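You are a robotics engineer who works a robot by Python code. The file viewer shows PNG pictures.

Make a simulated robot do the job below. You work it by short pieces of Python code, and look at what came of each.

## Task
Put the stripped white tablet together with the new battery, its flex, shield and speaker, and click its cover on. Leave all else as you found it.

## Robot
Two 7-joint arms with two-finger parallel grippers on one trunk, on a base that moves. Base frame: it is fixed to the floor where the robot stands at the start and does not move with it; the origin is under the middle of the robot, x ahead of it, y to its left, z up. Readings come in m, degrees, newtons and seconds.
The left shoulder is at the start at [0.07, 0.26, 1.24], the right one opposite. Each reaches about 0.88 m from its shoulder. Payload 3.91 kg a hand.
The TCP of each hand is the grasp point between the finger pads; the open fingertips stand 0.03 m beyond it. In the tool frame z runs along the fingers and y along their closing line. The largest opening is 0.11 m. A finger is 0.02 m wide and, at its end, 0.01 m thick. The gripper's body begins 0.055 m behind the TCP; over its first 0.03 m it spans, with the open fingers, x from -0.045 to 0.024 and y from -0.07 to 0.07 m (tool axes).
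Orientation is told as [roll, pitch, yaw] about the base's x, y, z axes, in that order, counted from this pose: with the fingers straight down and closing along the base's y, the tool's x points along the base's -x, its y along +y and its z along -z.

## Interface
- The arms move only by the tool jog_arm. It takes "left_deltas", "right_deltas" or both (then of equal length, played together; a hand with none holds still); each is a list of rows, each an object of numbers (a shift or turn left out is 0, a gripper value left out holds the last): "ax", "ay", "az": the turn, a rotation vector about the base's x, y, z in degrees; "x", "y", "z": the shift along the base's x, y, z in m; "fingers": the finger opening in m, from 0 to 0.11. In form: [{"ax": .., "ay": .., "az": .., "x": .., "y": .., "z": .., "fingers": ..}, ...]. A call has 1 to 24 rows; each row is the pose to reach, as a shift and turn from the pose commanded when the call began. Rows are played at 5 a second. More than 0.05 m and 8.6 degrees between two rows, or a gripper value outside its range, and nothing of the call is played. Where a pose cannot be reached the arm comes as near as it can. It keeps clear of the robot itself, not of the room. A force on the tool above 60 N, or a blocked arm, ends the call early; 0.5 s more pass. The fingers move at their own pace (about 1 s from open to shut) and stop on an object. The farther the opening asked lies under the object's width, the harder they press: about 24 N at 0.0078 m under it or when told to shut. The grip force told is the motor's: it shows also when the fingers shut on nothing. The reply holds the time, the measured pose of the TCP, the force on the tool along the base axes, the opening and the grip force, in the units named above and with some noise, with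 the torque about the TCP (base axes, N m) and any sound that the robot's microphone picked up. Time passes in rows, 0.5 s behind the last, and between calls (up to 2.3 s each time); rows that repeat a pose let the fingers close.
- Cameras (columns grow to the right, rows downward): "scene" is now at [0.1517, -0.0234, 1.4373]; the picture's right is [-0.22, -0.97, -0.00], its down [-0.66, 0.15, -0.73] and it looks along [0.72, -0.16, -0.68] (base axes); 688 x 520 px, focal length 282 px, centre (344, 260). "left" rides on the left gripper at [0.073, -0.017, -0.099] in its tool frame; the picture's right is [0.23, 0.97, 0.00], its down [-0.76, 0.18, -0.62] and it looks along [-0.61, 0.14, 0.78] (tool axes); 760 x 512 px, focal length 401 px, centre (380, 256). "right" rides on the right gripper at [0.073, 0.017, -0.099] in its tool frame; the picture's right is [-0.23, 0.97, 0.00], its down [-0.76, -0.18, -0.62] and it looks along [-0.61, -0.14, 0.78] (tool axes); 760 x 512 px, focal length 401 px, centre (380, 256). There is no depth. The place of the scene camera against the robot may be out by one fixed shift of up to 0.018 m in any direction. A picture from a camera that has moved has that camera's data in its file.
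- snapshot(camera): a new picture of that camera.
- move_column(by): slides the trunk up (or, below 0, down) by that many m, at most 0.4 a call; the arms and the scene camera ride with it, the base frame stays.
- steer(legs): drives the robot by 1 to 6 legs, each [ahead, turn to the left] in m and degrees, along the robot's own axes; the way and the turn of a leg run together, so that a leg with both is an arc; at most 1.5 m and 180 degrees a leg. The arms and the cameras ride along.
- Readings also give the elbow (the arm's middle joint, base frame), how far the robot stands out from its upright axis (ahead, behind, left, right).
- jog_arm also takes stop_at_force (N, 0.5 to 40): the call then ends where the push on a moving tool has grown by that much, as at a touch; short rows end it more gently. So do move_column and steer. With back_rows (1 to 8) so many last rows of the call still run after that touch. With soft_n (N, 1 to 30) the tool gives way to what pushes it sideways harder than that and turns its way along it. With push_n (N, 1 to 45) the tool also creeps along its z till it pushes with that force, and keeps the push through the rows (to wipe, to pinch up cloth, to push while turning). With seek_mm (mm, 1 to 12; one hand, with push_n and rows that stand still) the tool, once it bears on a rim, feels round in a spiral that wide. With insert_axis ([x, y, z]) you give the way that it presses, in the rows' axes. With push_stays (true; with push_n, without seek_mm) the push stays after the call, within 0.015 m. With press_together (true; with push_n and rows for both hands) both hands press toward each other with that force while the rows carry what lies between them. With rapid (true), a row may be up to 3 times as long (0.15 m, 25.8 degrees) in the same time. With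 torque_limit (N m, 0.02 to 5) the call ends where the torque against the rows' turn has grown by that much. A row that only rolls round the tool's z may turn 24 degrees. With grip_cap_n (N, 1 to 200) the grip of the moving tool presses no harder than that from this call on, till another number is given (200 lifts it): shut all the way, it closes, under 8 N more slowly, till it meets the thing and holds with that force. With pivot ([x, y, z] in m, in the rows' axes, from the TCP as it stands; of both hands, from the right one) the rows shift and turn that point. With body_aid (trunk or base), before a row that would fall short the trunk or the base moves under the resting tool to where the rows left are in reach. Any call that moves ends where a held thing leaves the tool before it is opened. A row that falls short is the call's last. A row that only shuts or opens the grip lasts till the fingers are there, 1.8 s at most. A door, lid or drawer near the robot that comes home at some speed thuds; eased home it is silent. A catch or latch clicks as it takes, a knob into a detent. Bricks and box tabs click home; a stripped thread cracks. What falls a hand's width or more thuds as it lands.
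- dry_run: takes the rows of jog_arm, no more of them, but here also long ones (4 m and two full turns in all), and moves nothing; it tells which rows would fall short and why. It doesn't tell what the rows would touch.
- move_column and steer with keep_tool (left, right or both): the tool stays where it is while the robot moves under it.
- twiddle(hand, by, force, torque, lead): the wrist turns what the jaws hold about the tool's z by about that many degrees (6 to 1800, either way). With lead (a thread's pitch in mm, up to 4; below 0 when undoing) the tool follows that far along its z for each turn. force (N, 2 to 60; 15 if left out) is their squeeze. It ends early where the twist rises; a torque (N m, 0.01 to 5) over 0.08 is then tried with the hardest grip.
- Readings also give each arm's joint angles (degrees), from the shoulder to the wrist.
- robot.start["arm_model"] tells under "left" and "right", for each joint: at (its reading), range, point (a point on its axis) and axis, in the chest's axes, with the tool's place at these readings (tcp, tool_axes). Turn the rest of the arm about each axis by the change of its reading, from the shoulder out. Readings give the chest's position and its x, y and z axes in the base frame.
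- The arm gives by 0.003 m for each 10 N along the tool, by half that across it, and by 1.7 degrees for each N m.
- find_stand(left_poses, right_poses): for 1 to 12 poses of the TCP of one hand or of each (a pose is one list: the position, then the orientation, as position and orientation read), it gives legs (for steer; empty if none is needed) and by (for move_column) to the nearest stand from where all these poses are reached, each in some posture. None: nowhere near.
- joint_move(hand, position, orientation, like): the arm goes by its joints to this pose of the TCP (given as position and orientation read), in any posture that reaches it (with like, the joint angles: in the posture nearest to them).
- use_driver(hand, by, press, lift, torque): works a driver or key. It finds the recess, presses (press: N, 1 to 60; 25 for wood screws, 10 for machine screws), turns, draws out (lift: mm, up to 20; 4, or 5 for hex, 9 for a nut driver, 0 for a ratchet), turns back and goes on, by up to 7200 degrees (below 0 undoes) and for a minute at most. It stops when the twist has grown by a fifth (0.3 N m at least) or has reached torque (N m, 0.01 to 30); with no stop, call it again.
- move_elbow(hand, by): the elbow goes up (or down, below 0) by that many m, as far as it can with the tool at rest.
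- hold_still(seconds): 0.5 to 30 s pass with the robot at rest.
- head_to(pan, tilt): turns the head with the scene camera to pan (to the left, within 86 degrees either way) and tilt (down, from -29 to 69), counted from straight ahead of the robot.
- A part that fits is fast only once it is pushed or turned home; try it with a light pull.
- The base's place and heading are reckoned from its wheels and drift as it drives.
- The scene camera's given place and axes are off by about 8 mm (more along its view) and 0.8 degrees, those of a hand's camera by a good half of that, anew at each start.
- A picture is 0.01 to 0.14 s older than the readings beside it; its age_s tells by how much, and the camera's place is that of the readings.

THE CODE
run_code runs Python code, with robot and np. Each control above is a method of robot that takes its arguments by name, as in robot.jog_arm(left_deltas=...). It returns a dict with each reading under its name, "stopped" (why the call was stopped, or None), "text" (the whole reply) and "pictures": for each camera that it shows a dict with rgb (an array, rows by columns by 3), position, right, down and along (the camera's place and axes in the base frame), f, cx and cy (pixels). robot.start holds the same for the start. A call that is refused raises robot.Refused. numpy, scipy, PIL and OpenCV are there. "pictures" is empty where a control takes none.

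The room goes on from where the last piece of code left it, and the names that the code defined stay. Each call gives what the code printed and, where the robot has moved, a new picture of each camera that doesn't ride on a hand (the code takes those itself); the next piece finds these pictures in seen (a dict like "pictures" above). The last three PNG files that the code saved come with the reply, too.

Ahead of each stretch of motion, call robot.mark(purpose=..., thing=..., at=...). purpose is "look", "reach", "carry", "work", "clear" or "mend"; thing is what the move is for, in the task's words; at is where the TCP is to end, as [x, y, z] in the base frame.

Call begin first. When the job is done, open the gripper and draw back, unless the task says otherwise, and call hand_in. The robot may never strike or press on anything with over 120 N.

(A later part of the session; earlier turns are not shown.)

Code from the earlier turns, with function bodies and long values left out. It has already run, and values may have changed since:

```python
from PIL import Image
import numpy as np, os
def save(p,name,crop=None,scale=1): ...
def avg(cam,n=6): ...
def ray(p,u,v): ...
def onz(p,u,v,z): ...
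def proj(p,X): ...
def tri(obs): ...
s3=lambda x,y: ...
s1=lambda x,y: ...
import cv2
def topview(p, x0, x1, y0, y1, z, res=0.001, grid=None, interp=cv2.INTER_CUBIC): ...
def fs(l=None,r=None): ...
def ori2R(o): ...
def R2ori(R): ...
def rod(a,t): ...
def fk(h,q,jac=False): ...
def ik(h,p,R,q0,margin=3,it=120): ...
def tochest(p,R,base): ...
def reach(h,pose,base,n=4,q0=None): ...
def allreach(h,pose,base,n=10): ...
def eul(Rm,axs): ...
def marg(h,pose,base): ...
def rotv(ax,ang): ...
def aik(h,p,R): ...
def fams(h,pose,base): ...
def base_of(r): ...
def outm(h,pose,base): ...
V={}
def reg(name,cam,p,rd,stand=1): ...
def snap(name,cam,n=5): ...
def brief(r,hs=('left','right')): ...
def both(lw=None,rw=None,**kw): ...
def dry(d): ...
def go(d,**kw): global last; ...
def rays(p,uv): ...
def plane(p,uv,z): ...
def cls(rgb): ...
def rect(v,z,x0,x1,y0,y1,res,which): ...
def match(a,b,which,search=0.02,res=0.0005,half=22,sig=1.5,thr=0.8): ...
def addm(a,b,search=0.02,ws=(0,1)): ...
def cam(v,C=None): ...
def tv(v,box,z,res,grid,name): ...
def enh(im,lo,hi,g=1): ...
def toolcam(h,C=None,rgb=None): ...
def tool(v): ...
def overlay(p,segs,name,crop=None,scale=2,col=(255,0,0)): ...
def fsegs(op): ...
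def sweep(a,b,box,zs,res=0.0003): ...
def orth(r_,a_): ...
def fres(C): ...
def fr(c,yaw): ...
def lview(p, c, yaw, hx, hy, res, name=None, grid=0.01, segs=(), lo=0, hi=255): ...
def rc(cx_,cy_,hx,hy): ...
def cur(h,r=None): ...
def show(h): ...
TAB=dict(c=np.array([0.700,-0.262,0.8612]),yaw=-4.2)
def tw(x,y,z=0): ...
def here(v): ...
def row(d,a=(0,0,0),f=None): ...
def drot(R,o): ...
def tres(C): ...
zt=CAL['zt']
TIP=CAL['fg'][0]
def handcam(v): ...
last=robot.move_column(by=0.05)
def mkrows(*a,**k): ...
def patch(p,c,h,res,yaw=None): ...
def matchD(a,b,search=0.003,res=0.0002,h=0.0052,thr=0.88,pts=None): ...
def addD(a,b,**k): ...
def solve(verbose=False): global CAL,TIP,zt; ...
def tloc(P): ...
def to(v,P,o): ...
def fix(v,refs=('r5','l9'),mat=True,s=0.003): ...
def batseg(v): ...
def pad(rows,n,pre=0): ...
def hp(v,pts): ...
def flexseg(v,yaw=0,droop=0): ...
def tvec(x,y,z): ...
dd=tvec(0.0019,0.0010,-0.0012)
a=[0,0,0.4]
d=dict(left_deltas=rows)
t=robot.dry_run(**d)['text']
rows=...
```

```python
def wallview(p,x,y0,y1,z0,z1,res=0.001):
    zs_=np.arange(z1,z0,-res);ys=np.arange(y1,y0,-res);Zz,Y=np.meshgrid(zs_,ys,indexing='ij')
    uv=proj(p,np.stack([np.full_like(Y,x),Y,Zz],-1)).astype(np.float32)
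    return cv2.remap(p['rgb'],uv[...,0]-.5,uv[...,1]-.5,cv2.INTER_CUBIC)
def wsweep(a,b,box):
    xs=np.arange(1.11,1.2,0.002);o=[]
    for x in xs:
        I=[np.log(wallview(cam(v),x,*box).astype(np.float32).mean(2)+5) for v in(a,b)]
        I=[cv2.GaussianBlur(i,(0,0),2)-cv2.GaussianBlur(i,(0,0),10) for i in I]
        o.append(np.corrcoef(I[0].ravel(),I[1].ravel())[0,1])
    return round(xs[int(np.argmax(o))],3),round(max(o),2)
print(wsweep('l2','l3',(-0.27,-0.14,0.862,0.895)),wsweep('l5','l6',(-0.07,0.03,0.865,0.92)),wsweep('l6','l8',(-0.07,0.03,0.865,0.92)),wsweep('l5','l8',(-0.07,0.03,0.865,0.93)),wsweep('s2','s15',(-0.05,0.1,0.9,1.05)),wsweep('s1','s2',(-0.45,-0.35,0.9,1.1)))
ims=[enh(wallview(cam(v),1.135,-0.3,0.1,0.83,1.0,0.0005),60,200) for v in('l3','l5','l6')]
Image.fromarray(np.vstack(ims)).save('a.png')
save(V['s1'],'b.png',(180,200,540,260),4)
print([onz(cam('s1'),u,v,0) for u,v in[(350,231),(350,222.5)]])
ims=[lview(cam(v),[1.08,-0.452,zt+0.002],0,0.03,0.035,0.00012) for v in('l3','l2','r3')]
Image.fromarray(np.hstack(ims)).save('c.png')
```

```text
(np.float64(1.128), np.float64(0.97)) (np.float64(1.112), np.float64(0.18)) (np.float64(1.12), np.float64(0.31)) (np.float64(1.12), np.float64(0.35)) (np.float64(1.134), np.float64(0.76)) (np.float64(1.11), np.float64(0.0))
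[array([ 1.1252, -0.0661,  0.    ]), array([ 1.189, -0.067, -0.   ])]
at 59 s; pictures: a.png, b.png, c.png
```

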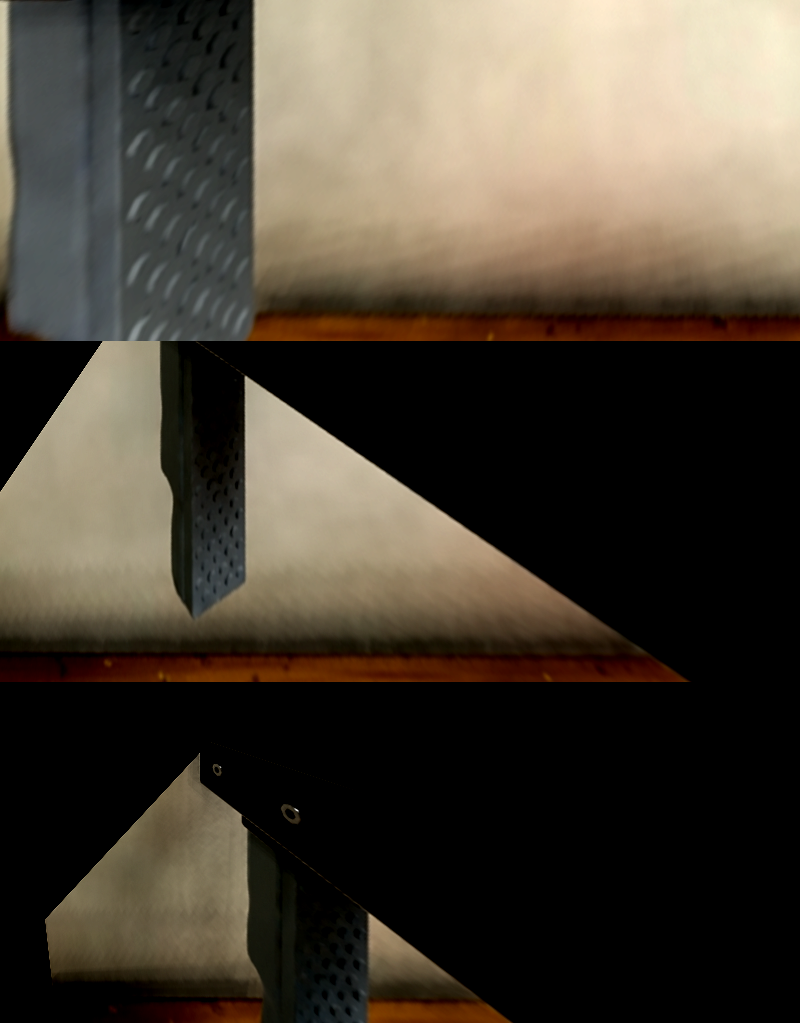

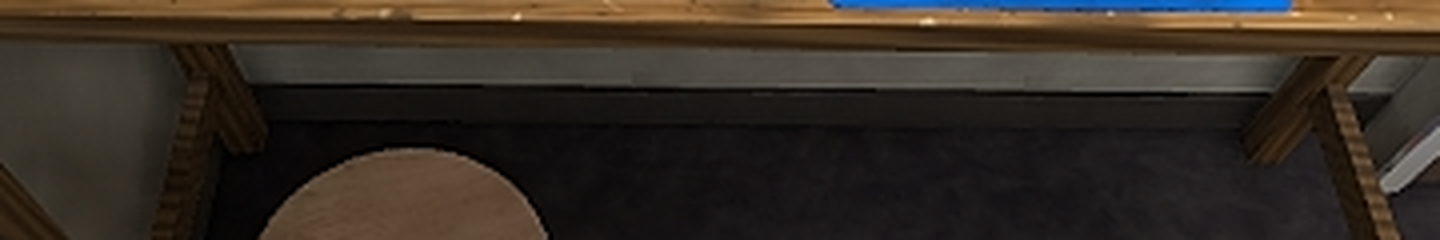

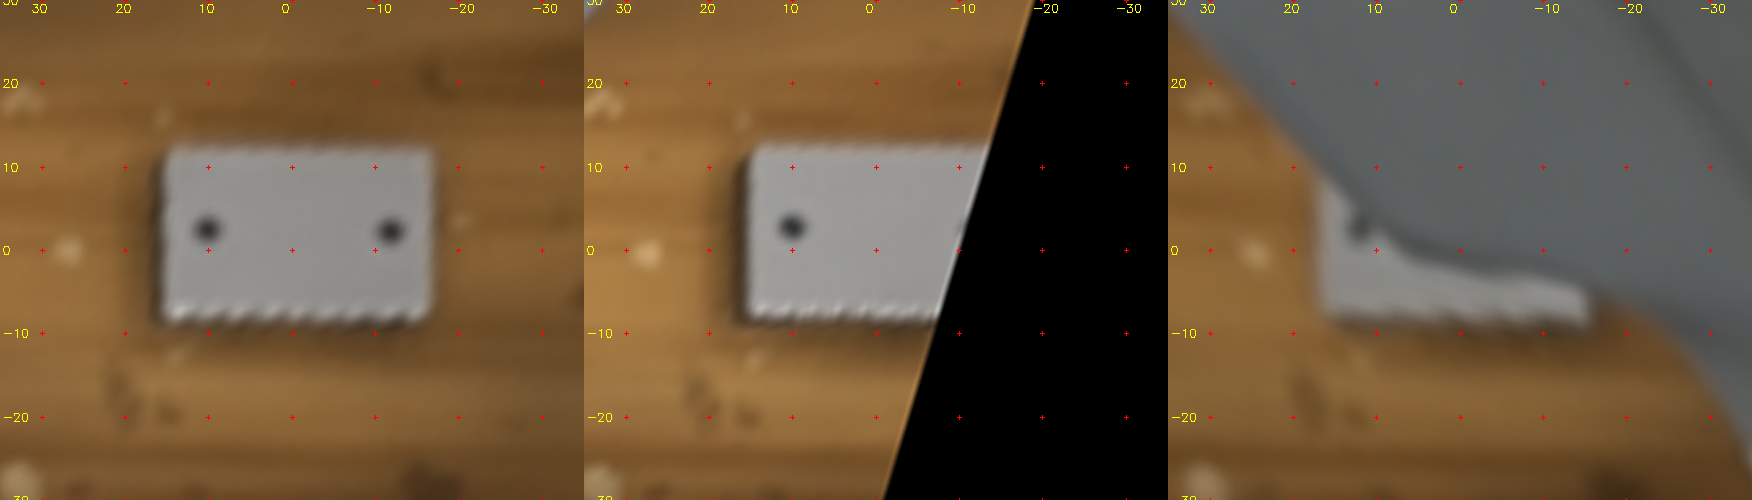

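```python
B=base_of(last)
ims=[lview(cam(v),[0.712,0.465,zt+0.004],0,0.05,0.05,0.0002) for v in('s0','s1','s4','s15')]
Image.fromarray(np.hstack(ims)).save('a.png')
for h,pose in [('right',[1.076,-0.4525,0.88,0,0,0]),('right',[1.076,-0.4525,0.90,0,0,0]),('right',[1.0,-0.45,0.96,0,0,5]),('right',[0.93,-0.45,0.96,0,0,20]),('left',[0.712,0.465,0.88,0,0,190]),('left',[0.712,0.465,0.88,0,0,100]),('left',[0.72,0.44,0.95,0,0,190]),('right',[0.712,-0.338,0.89,0,0,86]),('right',[0.73,-0.35,0.93,0,0,86])]:
    print(h,pose,[outm(h,pose,(B[0],B[1],0,cz))[0] for cz in (1.24,1.26,1.28,1.30,1.32,1.34,1.375)],outm(h,pose,(B[0],B[1],0,1.28))[1])
```

```text
right [1.076, -0.4525, 0.88, 0, 0, 0] [19, 19, 17, 11, 3, -1, -1] [  81.7719   -5.0198 -128.8268   23.0697  -64.5632   30.4213  128.    ]
right [1.076, -0.4525, 0.9, 0, 0, 0] [19, 19, 19, 17, 11, 3, -1] [  85.6546   -2.0469 -127.5738   31.8329  -64.1385   28.3676  132.    ]
right [1.0, -0.45, 0.96, 0, 0, 5] [20, 20, 21, 22, 22, 24, 24] [  98.8635   12.7018 -122.1717   76.9826  -62.1774   15.      150.5321]
right [0.93, -0.45, 0.96, 0, 0, 20] [22, 22, 22, 23, 23, 22, 25] [ 100.9114   17.9232 -121.1788   97.1626  -61.2472    7.      148.1559]
left [0.712, 0.465, 0.88, 0, 0, 190] [17, 21, 25, 28, 33, 35, 39] [  83.5236   83.6402 -117.3328   65.9268  -58.331    12.4446  -94.    ]
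left [0.712, 0.465, 0.88, 0, 0, 100] [2, 2, 3, 4, 6, 8, 12] [ 37.9594  82.9863 -60.2653  62.5709 -67.7948   5.     168.9541]
left [0.72, 0.44, 0.95, 0, 0, 190] [-1, 4, 8, 13, 18, 22, 29] [ 122.0274   88.1527 -138.5726   75.6953  -74.1522    5.      -92.1895]
right [0.712, -0.338, 0.89, 0, 0, 86] [15, 17, 18, 19, 19, 20, 21] [  90.745    -4.081  -122.5548  124.2711  -61.7521  -17.      127.829 ]
right [0.73, -0.35, 0.93, 0, 0, 86] [13, 14, 16, 18, 19, 17, 21] [ 105.2548   -6.4027 -130.7057  127.6838  -46.5229  -11.0084  128.    ]
at 59 s; pictures: a.png
```

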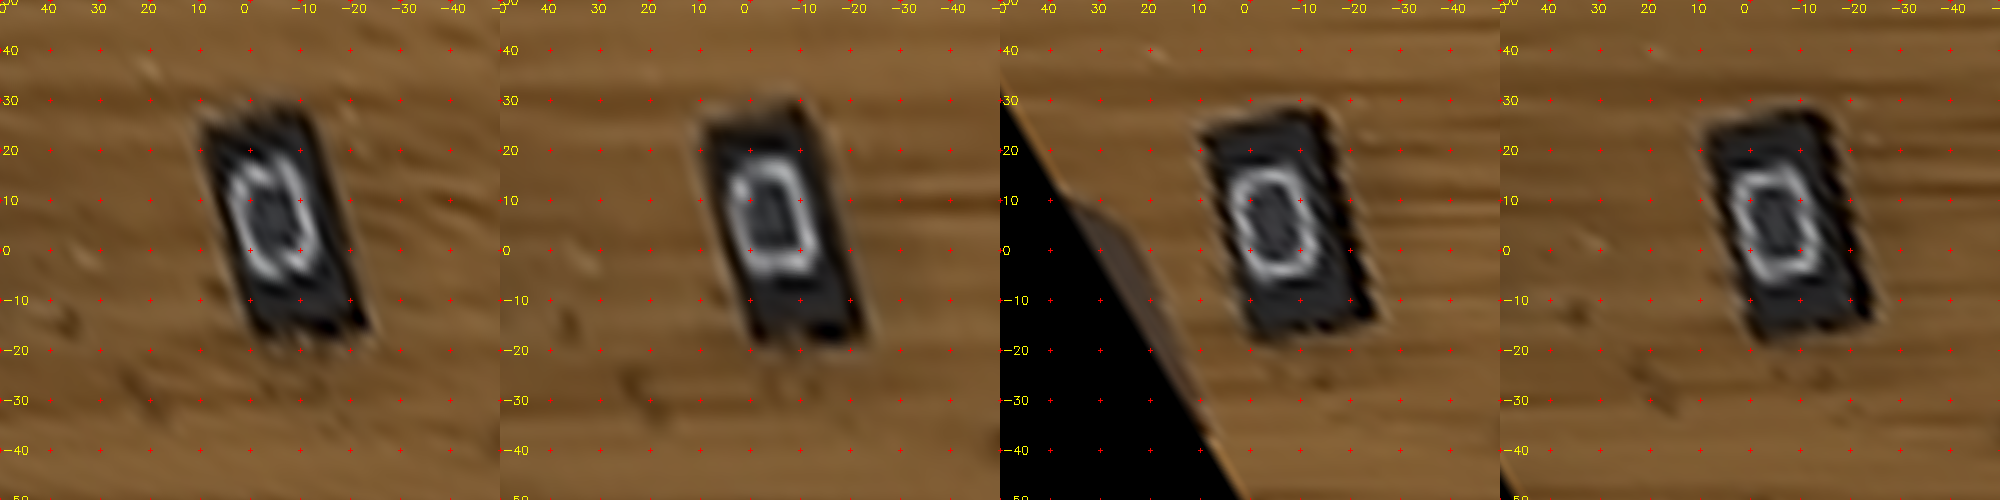

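```python
p=V['l16'];Image.fromarray(enh(p['rgb'],10,90)).crop((0,40,300,340)).resize((1350,1350),Image.LANCZOS).save('a.png')
ims=[lview(cam(v),tw(0,0.06,0),TAB['yaw'],0.07,0.04,0.00013,lo=10,hi=110) for v in('l17','l20')]
Image.fromarray(np.hstack(ims)).save('b.png')
save(V['l20'],'c.png',None,2)
```

```text
at 59 s; pictures: a.png, b.png, c.png
```

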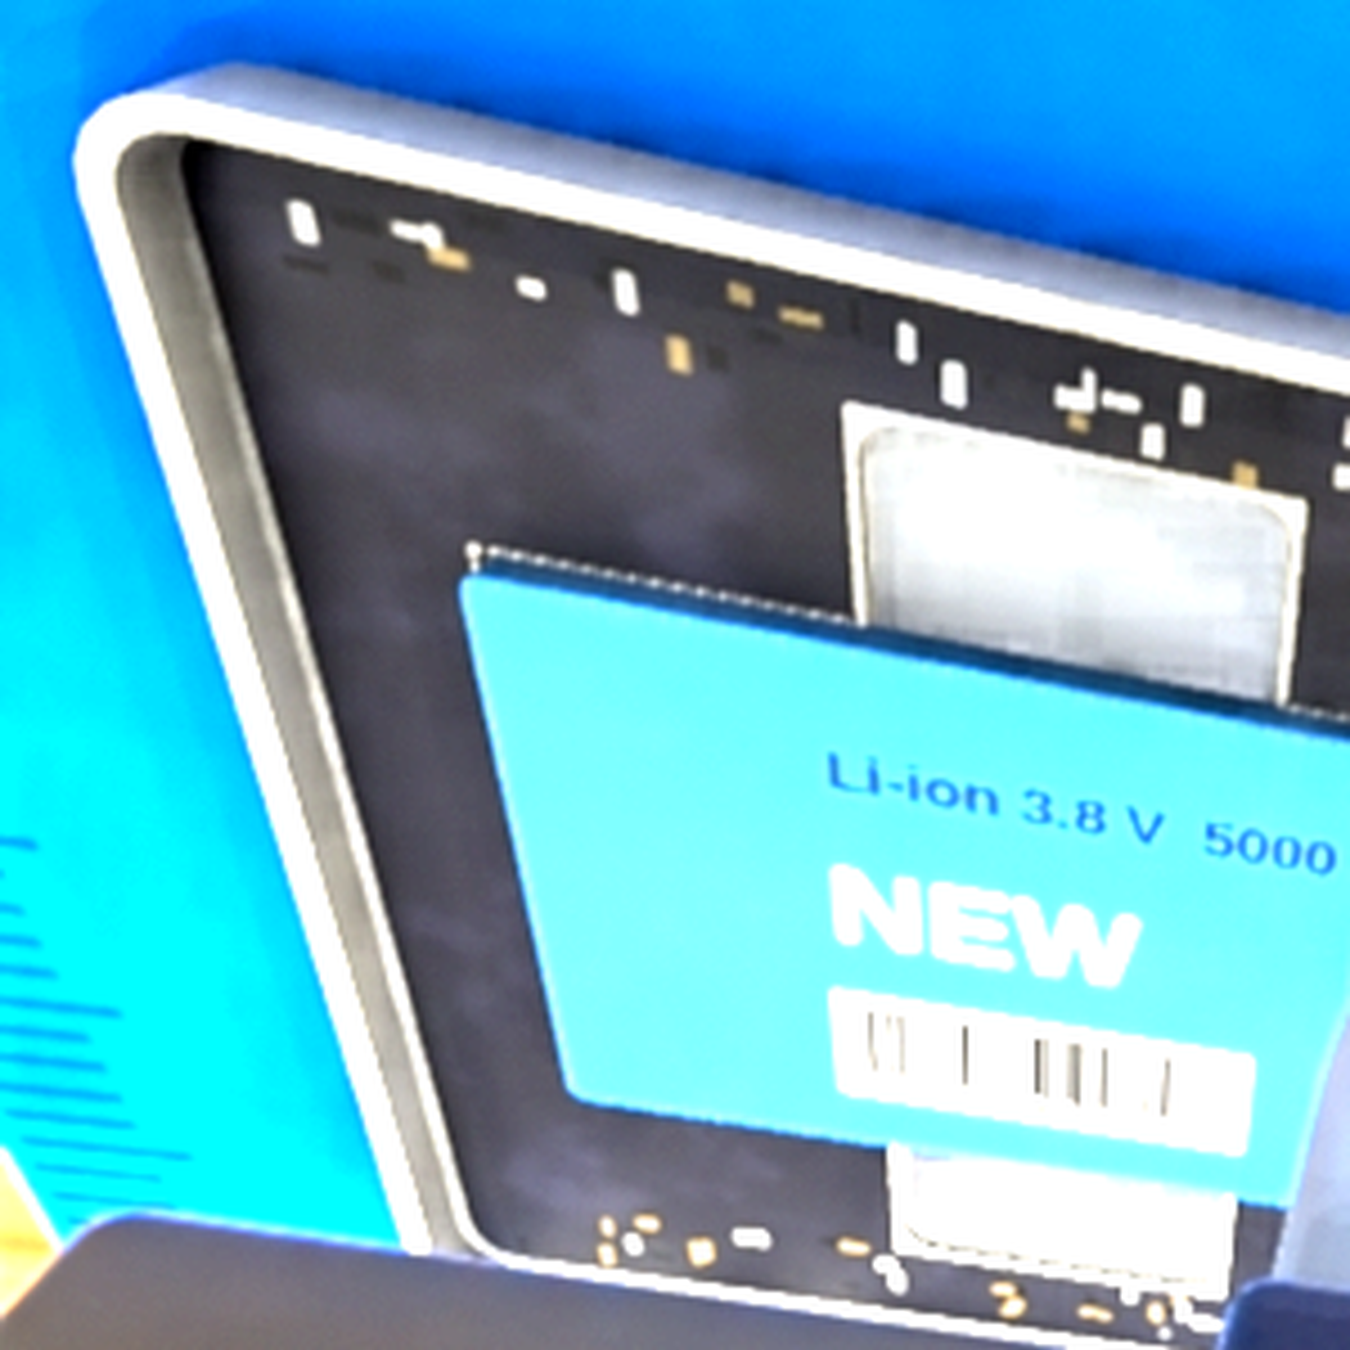

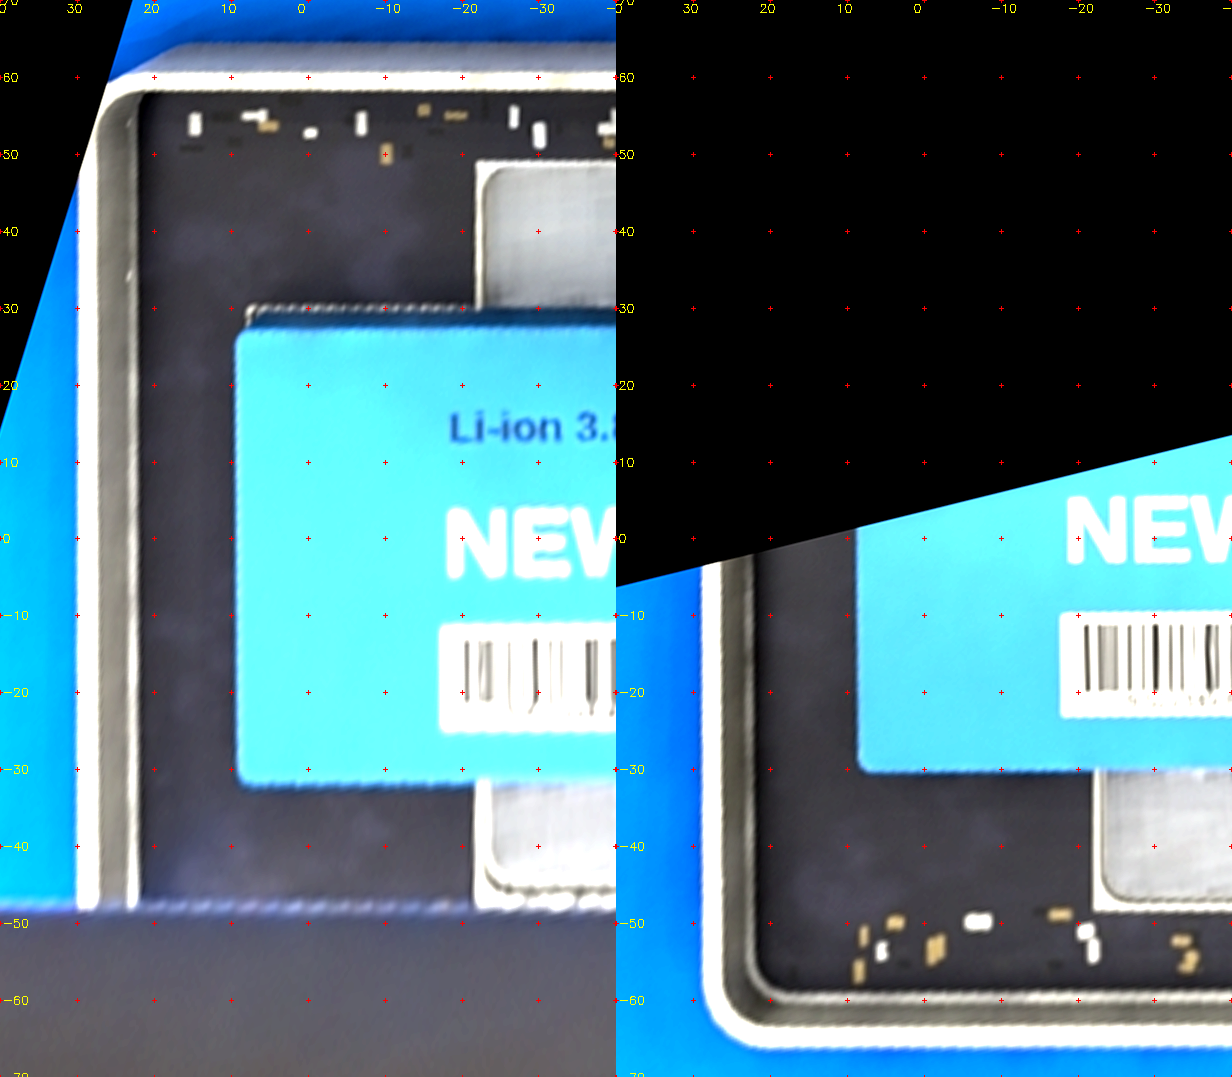

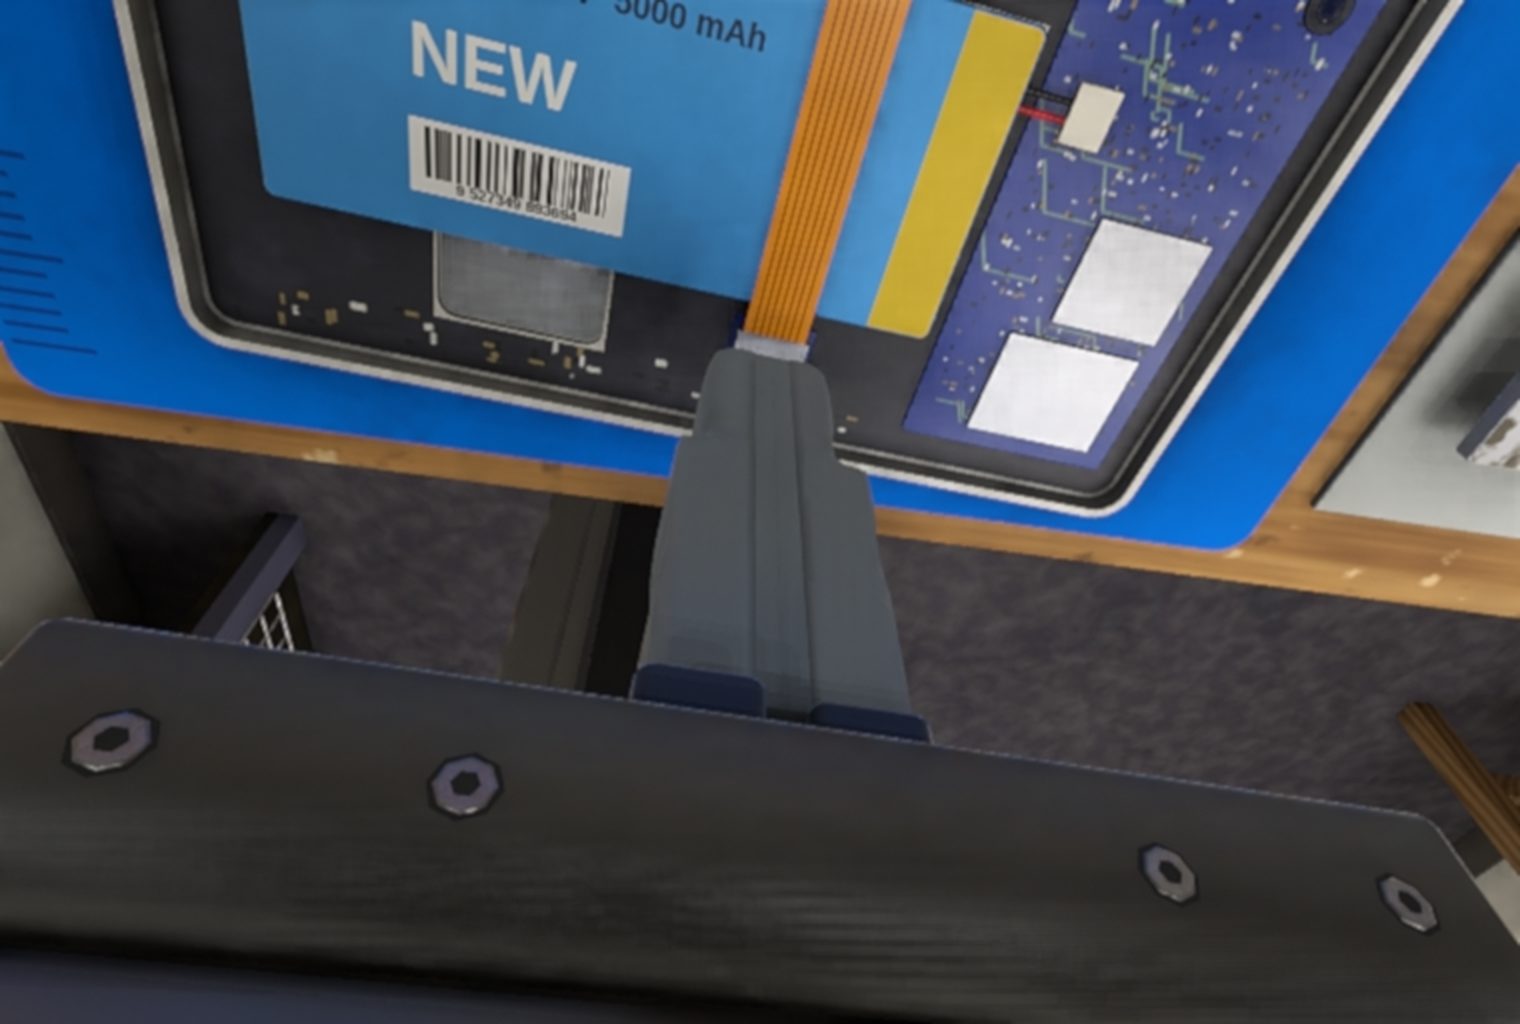

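```python
lr=mkrows('left',[([0.76,-0.16,0.96],[0,0,195],0.06),([0.80,0.0,0.985],[0,0,220],0.06),([0.785,0.25,1.0],[0,0,255],0.06),([0.72,0.455,1.005],[0,0,283],0.06)],step=0.045)
rr=mkrows('right',[([0.86,-0.44,0.985],[0,0,45],0.05),([1.0,-0.452,1.005],[0,0,0],0.05)],n=len(lr))
d=dict(left_deltas=lr,right_deltas=rr);t=robot.dry_run(**d)['text'];print(len(lr),t)
if 'every row' in t:
    robot.mark(purpose='reach',thing='shield and speaker',at=[1.0,-0.452,0.925])
    go(d)
    snap('l21','left');snap('r21','right')
    last=robot.move_column(by=-0.08);brief(last)
    snap('l22','left');snap('r22','right');save(V['l22'],'l.png',None,2);save(V['r22'],'r.png',None,2)
```

```text
19 every row is in reach
t 63.3 stopped: None
  left [0.7228, 0.4565, 1.0026] [0.0, -0.5, -77.0] F [0.5, -0.7, -0.4] T [0.01, -0.02, 0.0] open 0.06 grip 0.1 q [94.1, 84.5, -121.0, 68.5, -64.9, 10.3, -0.9]
  right [0.9995, -0.4548, 1.0074] [0.3, -0.2, 0.2] F [-0.3, -0.3, 0.3] T [0.0, 0.03, 0.0] open 0.0497 grip 0.1 q [89.3, 14.7, -112.5, 71.7, -67.9, 6.4, 148.3]
  | left joints allow a turn about the tool's z of: [170.0, -170.0]
  | right joints allow a turn about the tool's z of: [30.0, -340.0]
  | chest position: [0.4009, -0.2864, 1.3734]
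t 64.9 stopped: None
  left [0.7213, 0.4559, 0.924] [-0.1, -0.2, -77.0] F [0.3, 0.2, -0.3] T [-0.01, -0.04, 0.01] open 0.06 grip 0.1 q [93.7, 84.5, -121.1, 68.6, -64.5, 10.3, -0.8]
  right [0.9995, -0.4545, 0.9287] [0.2, -0.3, 0.2] F [0.6, -0.5, 0.3] T [-0.03, -0.02, 0.01] open 0.0497 grip 0.0 q [89.4, 14.5, -113.0, 71.6, -67.5, 6.5, 148.4]
  | chest position: [0.4004, -0.2866, 1.2948]
at 65 s; pictures: scene, l.png, r.png
```

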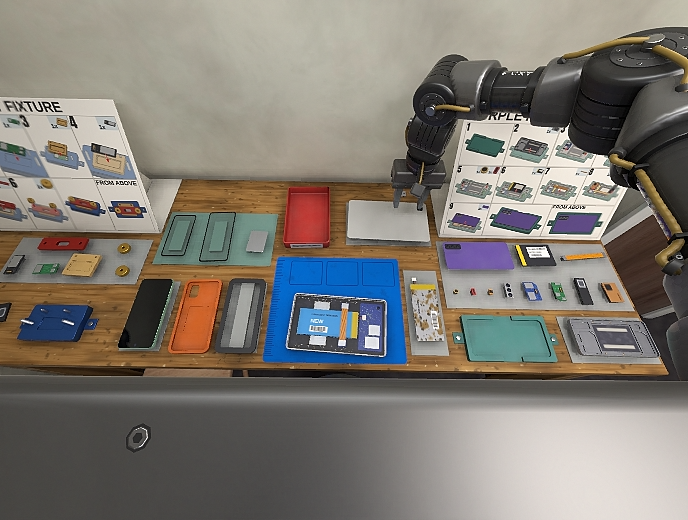

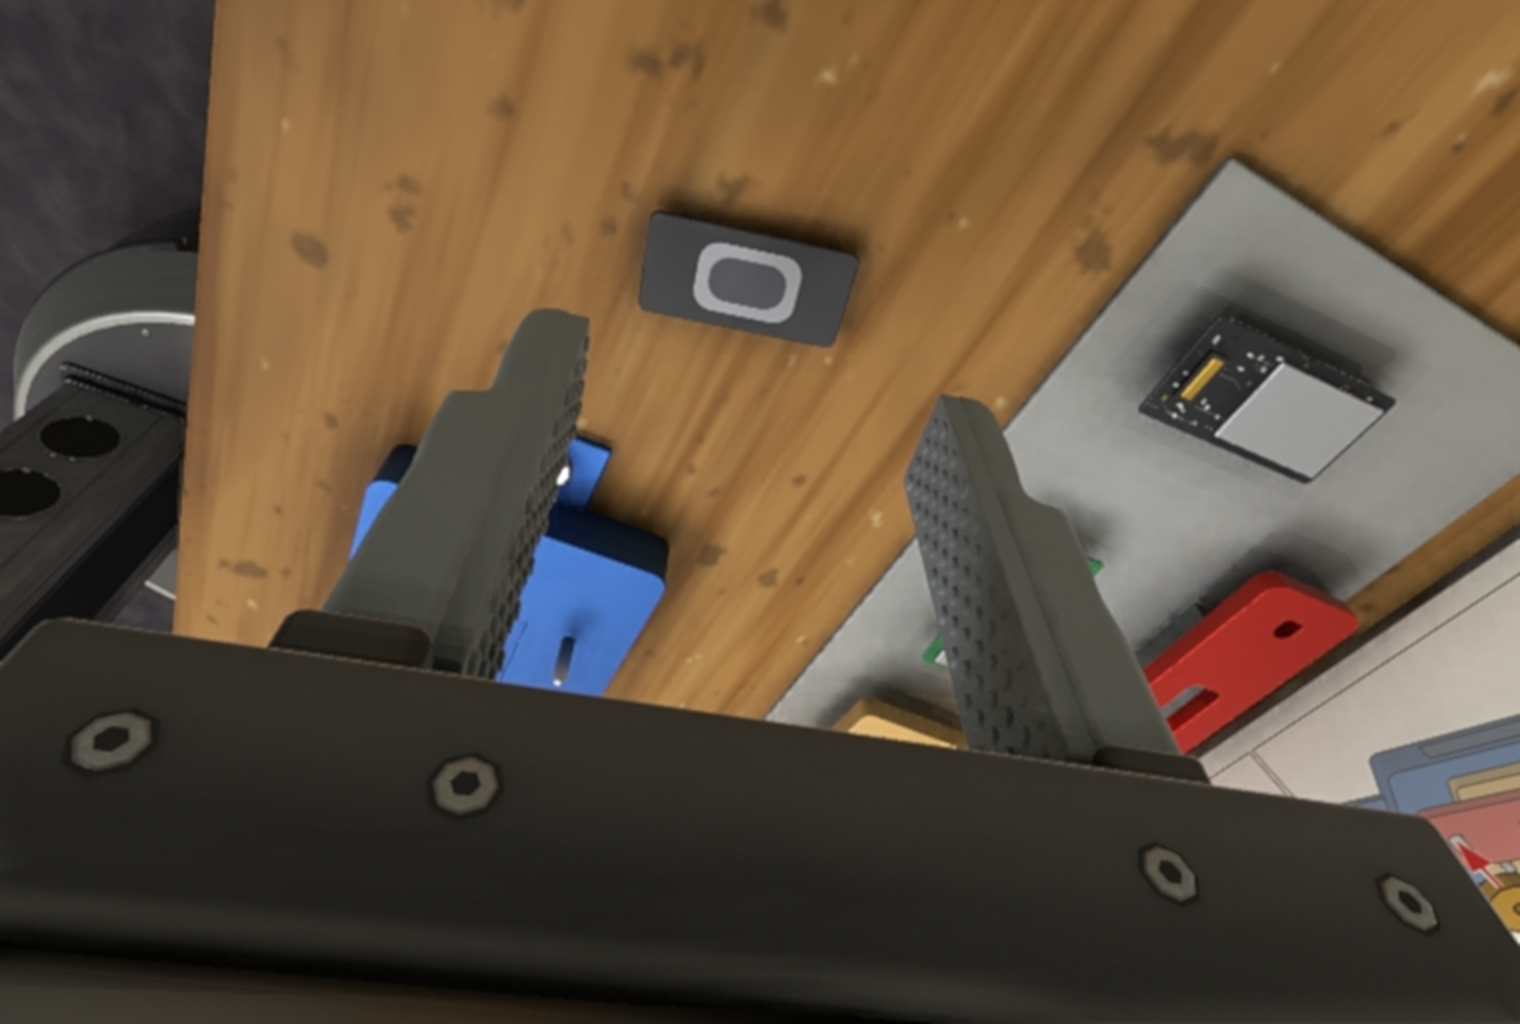

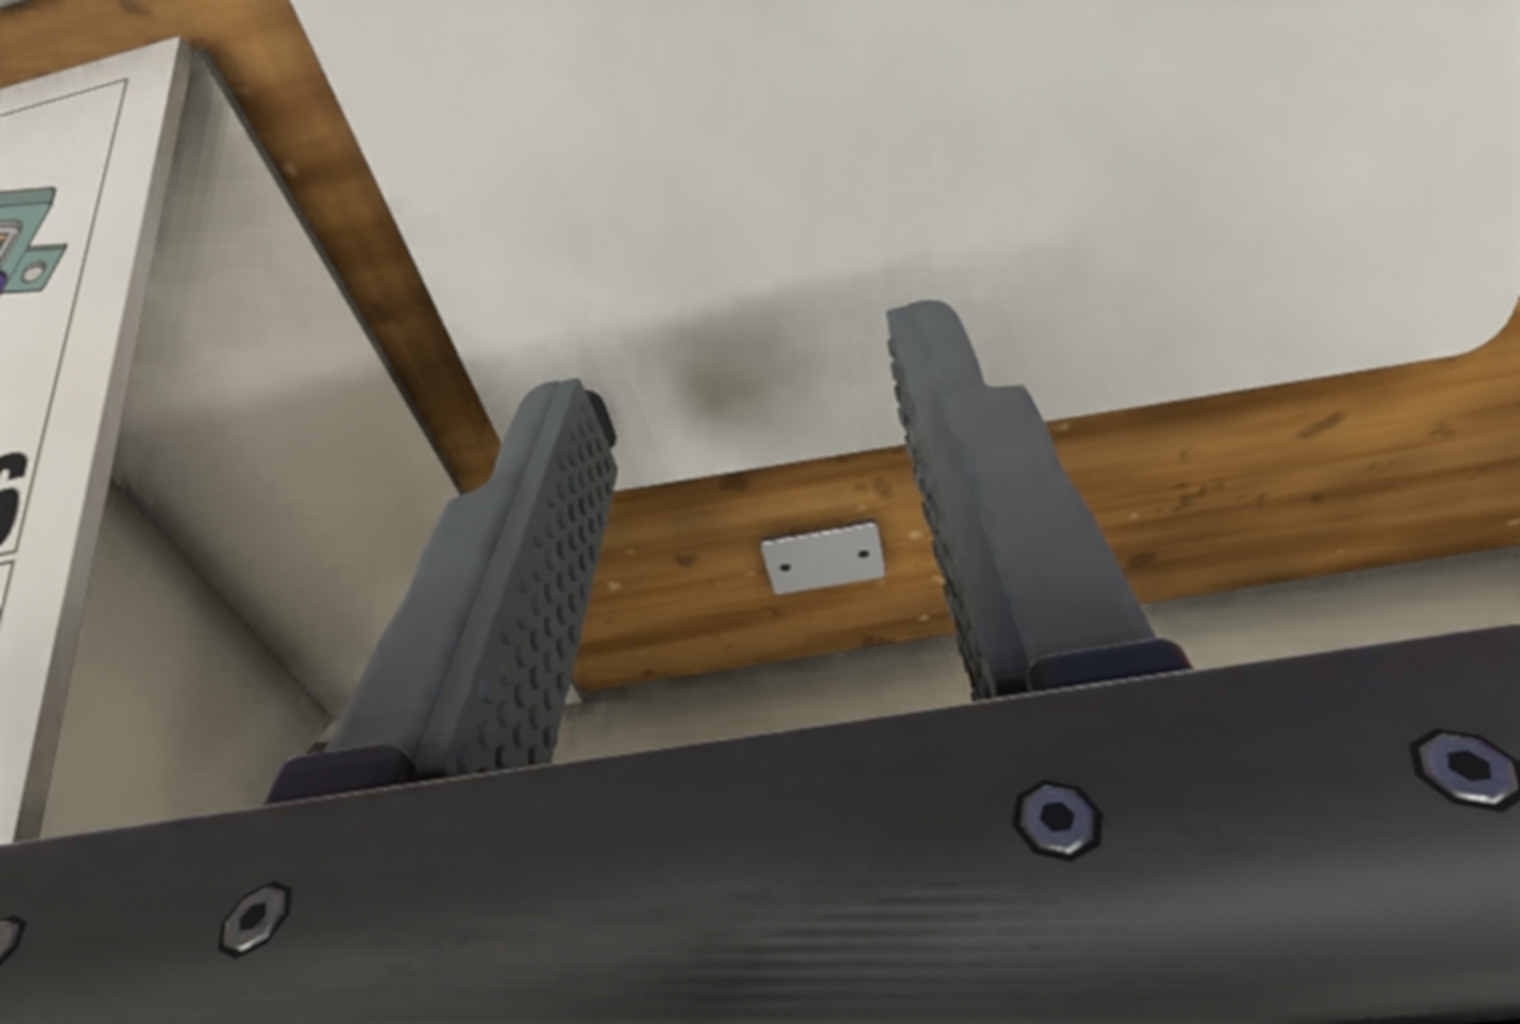

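```python
for a,b in [('r22','l3'),('r21','l3'),('r21','r22'),('r22','l2'),('l21','l22'),('l22','s4'),('l21','s4')]: addm(a,b,0.006,ws=(0,))
solve(['r22','l22'])
zs=np.arange(0.855,0.866,0.0002)
print('shield',sweep('r22','l3',(1.078,1.087,-0.467,-0.438),zs,0.0002),sweep('r22','r21',(1.078,1.087,-0.467,-0.438),zs,0.0002),'spk',sweep('l21','l22',(0.706,0.73,0.452,0.468),zs,0.0002),zt)
ims=[lview(cam(v),[1.0822,-0.4525,zt+0.0025],0,0.02,0.025,0.00008,segs=[rc(0,0,0.01,0.016)]) for v in('r22','l3')]
Image.fromarray(np.hstack(ims)).save('a.png')
ims=[lview(cam(v),[0.718,0.4595,zt+0.003],-77,0.03,0.02,0.00008,segs=[rc(0,0,0.011,0.0215)]) for v in('l22','l21')]
ims=[lview(cam(v),[0.718,0.4595,zt+0.003],-77,0.02,0.03,0.00008,segs=[rc(0,0,0.011,0.0215)],hi=180) for v in('l22','l21')]
Image.fromarray(np.hstack(ims)).save('b.png')
```

```text
left rot [-0.2   0.5  -0.24] mm [-0.9  1.1 -0.1] | right rot [-0.31 -0.07  0.25] mm [3.  1.6 6.6] | zt 0.8567 zm 0.8587 zd 0.8629 fg [0.0231 0.0096 0.001 ]
('r22', 'l3', 0) 16 0.14; ('r21', 'r22', 0) 26 0.1; ('r22', 'l2', 0) 11 0.27; ('l21', 'l22', 0) 49 0.09; ('l22', 's4', 0) 18 0.2; [('r22', array([ 0.06, -0.07, -0.05]), array([ 0.3, -0. ,  0. ])), ('l22', array([-0.01,  0.  , -0.06]), array([-0.3, -0.4,  0. ]))]
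shield (np.float64(0.8602), np.float64(0.97)) (np.float64(0.86), np.float64(0.99)) spk (np.float64(0.8614), np.float64(0.99)) 0.8567473694306941
at 65 s; pictures: a.png, b.png
```

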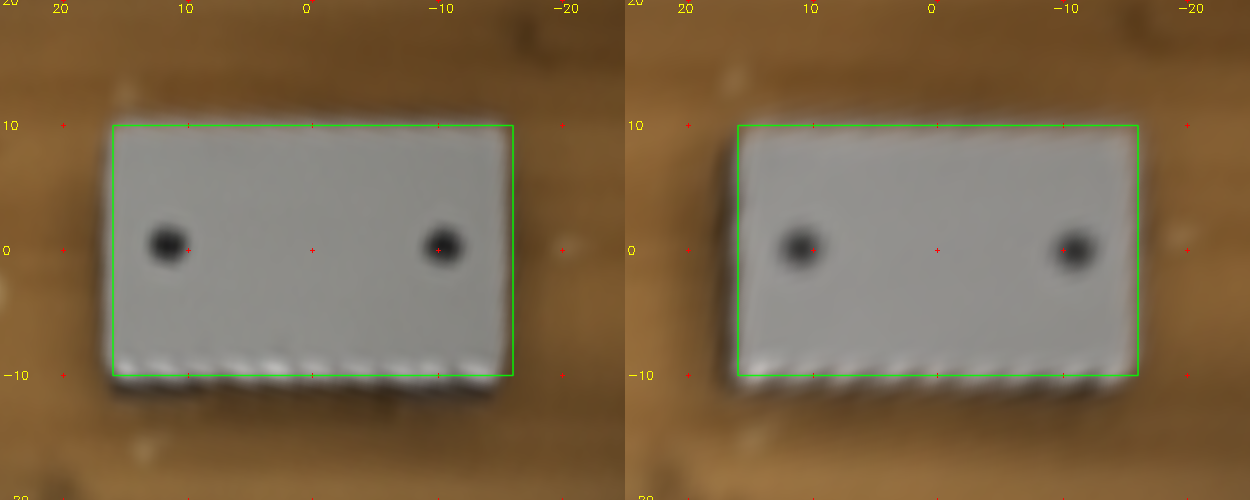

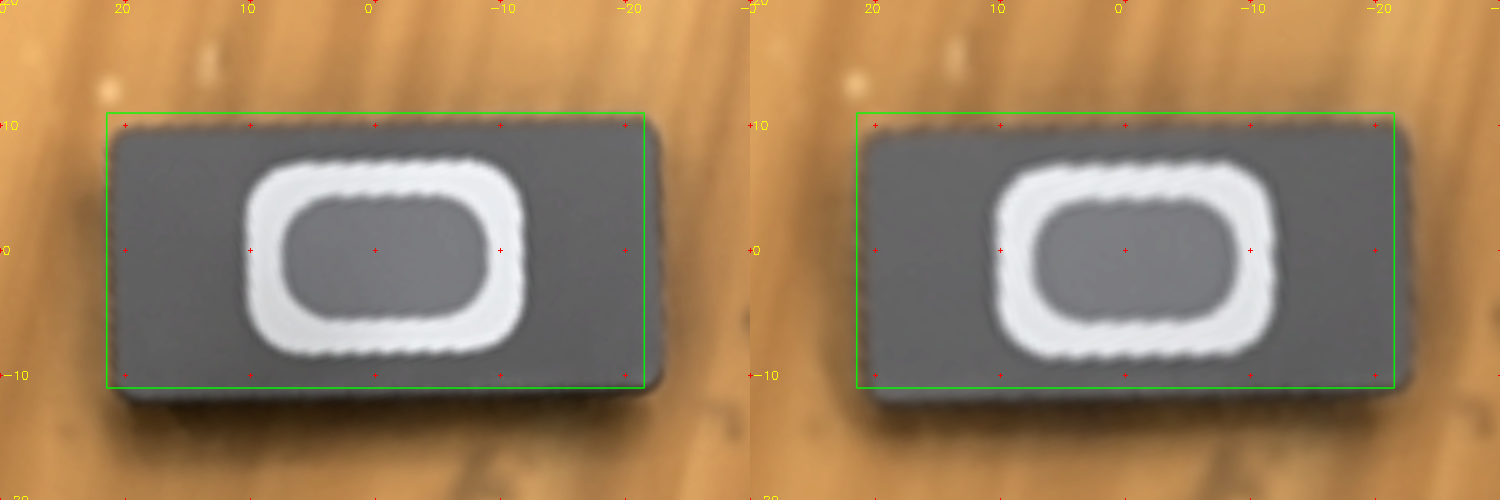

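```python
c,ex,ey=fr([0.718,0.4595,0],-77);SP=c+ex*-0.0010+ey*-0.0009;SPY=-76.2;print(SP)
def rel(v,way,**k): return mkrows(V[v]['cam'],way,start=here(v),**k)
lr=rel('l22',[([SP[0],SP[1],0.90],[0,0,SPY],0.054),([SP[0],SP[1],zt+TIP+0.0055],[0,0,SPY],0.054)],n=8)
rr=rel('r22',[([1.06,-0.452,0.918],[0,0,-0.3],0.042),([1.078,-0.452,0.902],[0,0,-0.3],0.042),([1.078,-0.452,zt+TIP+0.005],[0,0,-0.3],0.042)],n=8)
d=dict(left_deltas=lr+[lr[-1]],right_deltas=rr+[rr[-1]]);t=robot.dry_run(**d)['text'];print(t)
if 'every row' in t:
    robot.mark(purpose='reach',thing='shield and speaker',at=[1.078,-0.452,0.881])
    go(d)
    snap('l23','left');snap('r23','right')
    for a,b in [('r23','r22'),('r23','l3'),('l23','l22')]: addm(a,b,0.006,ws=(0,))
    solve(['r23','l23'])
    for v in('l23','r23'):p,R=here(v);print(v,p,R2ori(R),'tips over table',p[2]-TIP-zt)
    save(V['l23'],'l.png',(240,100,520,300),5);save(V['r23'],'r.png',(240,100,520,300),5)
    ims=[lview(cam('r23'),[1.0822,-0.452,zt+0.0033],0,0.02,0.03,0.00008,segs=[rc(0,0,0.01,0.016)]),lview(cam('l23'),[SP[0],SP[1],zt+0.0047],SPY,0.02,0.03,0.00008,segs=[rc(0,0,0.011,0.022)],hi=180)]
    Image.fromarray(np.hstack(ims)).save('a.png')
```

```text
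[0.7169 0.4603 0.    ]
every row is in reach
t 67.1 stopped: None
  left [0.7179, 0.461, 0.8856] [-0.2, 0.1, -76.5] F [0.2, -0.2, 0.4] T [-0.01, -0.02, 0.0] open 0.0538 grip 0.0 q [86.4, 82.1, -123.1, 66.5, -55.6, 13.2, 2.1]
  right [1.0775, -0.4507, 0.885] [-0.2, 0.0, -0.2] F [0.4, -0.2, -0.1] T [0.01, 0.01, -0.01] open 0.0417 grip 0.1 q [80.8, -6.2, -134.2, 21.5, -61.4, 34.7, 130.9]
  | left joints allow a turn about the tool's z of: [180.0, -170.0]
  | right joints allow a turn about the tool's z of: [40.0, -320.0]
  | chest position: [0.4016, -0.2864, 1.2921]
left rot [-0.21  0.51 -0.24] mm [-1.   1.1 -0.2] | right rot [-0.31 -0.05  0.25] mm [3.  1.6 6.5] | zt 0.8566 zm 0.8586 zd 0.8628 fg [0.0231 0.0096 0.0011]
('r23', 'r22', 0) 9 0.12; ('r23', 'l3', 0) 10 0.15; ('l23', 'l22', 0) 32 0.09; [('r23', array([-0.01,  0.02,  0.09]), array([-0.7, -0.8,  1.1])), ('l23', array([-0.03, -0.02, -0.01]), array([-0.3, -1.1,  1.6]))]
l23 [0.7176 0.4604 0.8852] [ -0.0981   0.1725 -76.3927] tips over table 0.005548133886739137
r23 [ 1.0779 -0.4514  0.8846] [-0.1524  0.055  -0.2184] tips over table 0.00491466359824666
at 67 s; pictures: scene, l.png, r.png, a.png
```

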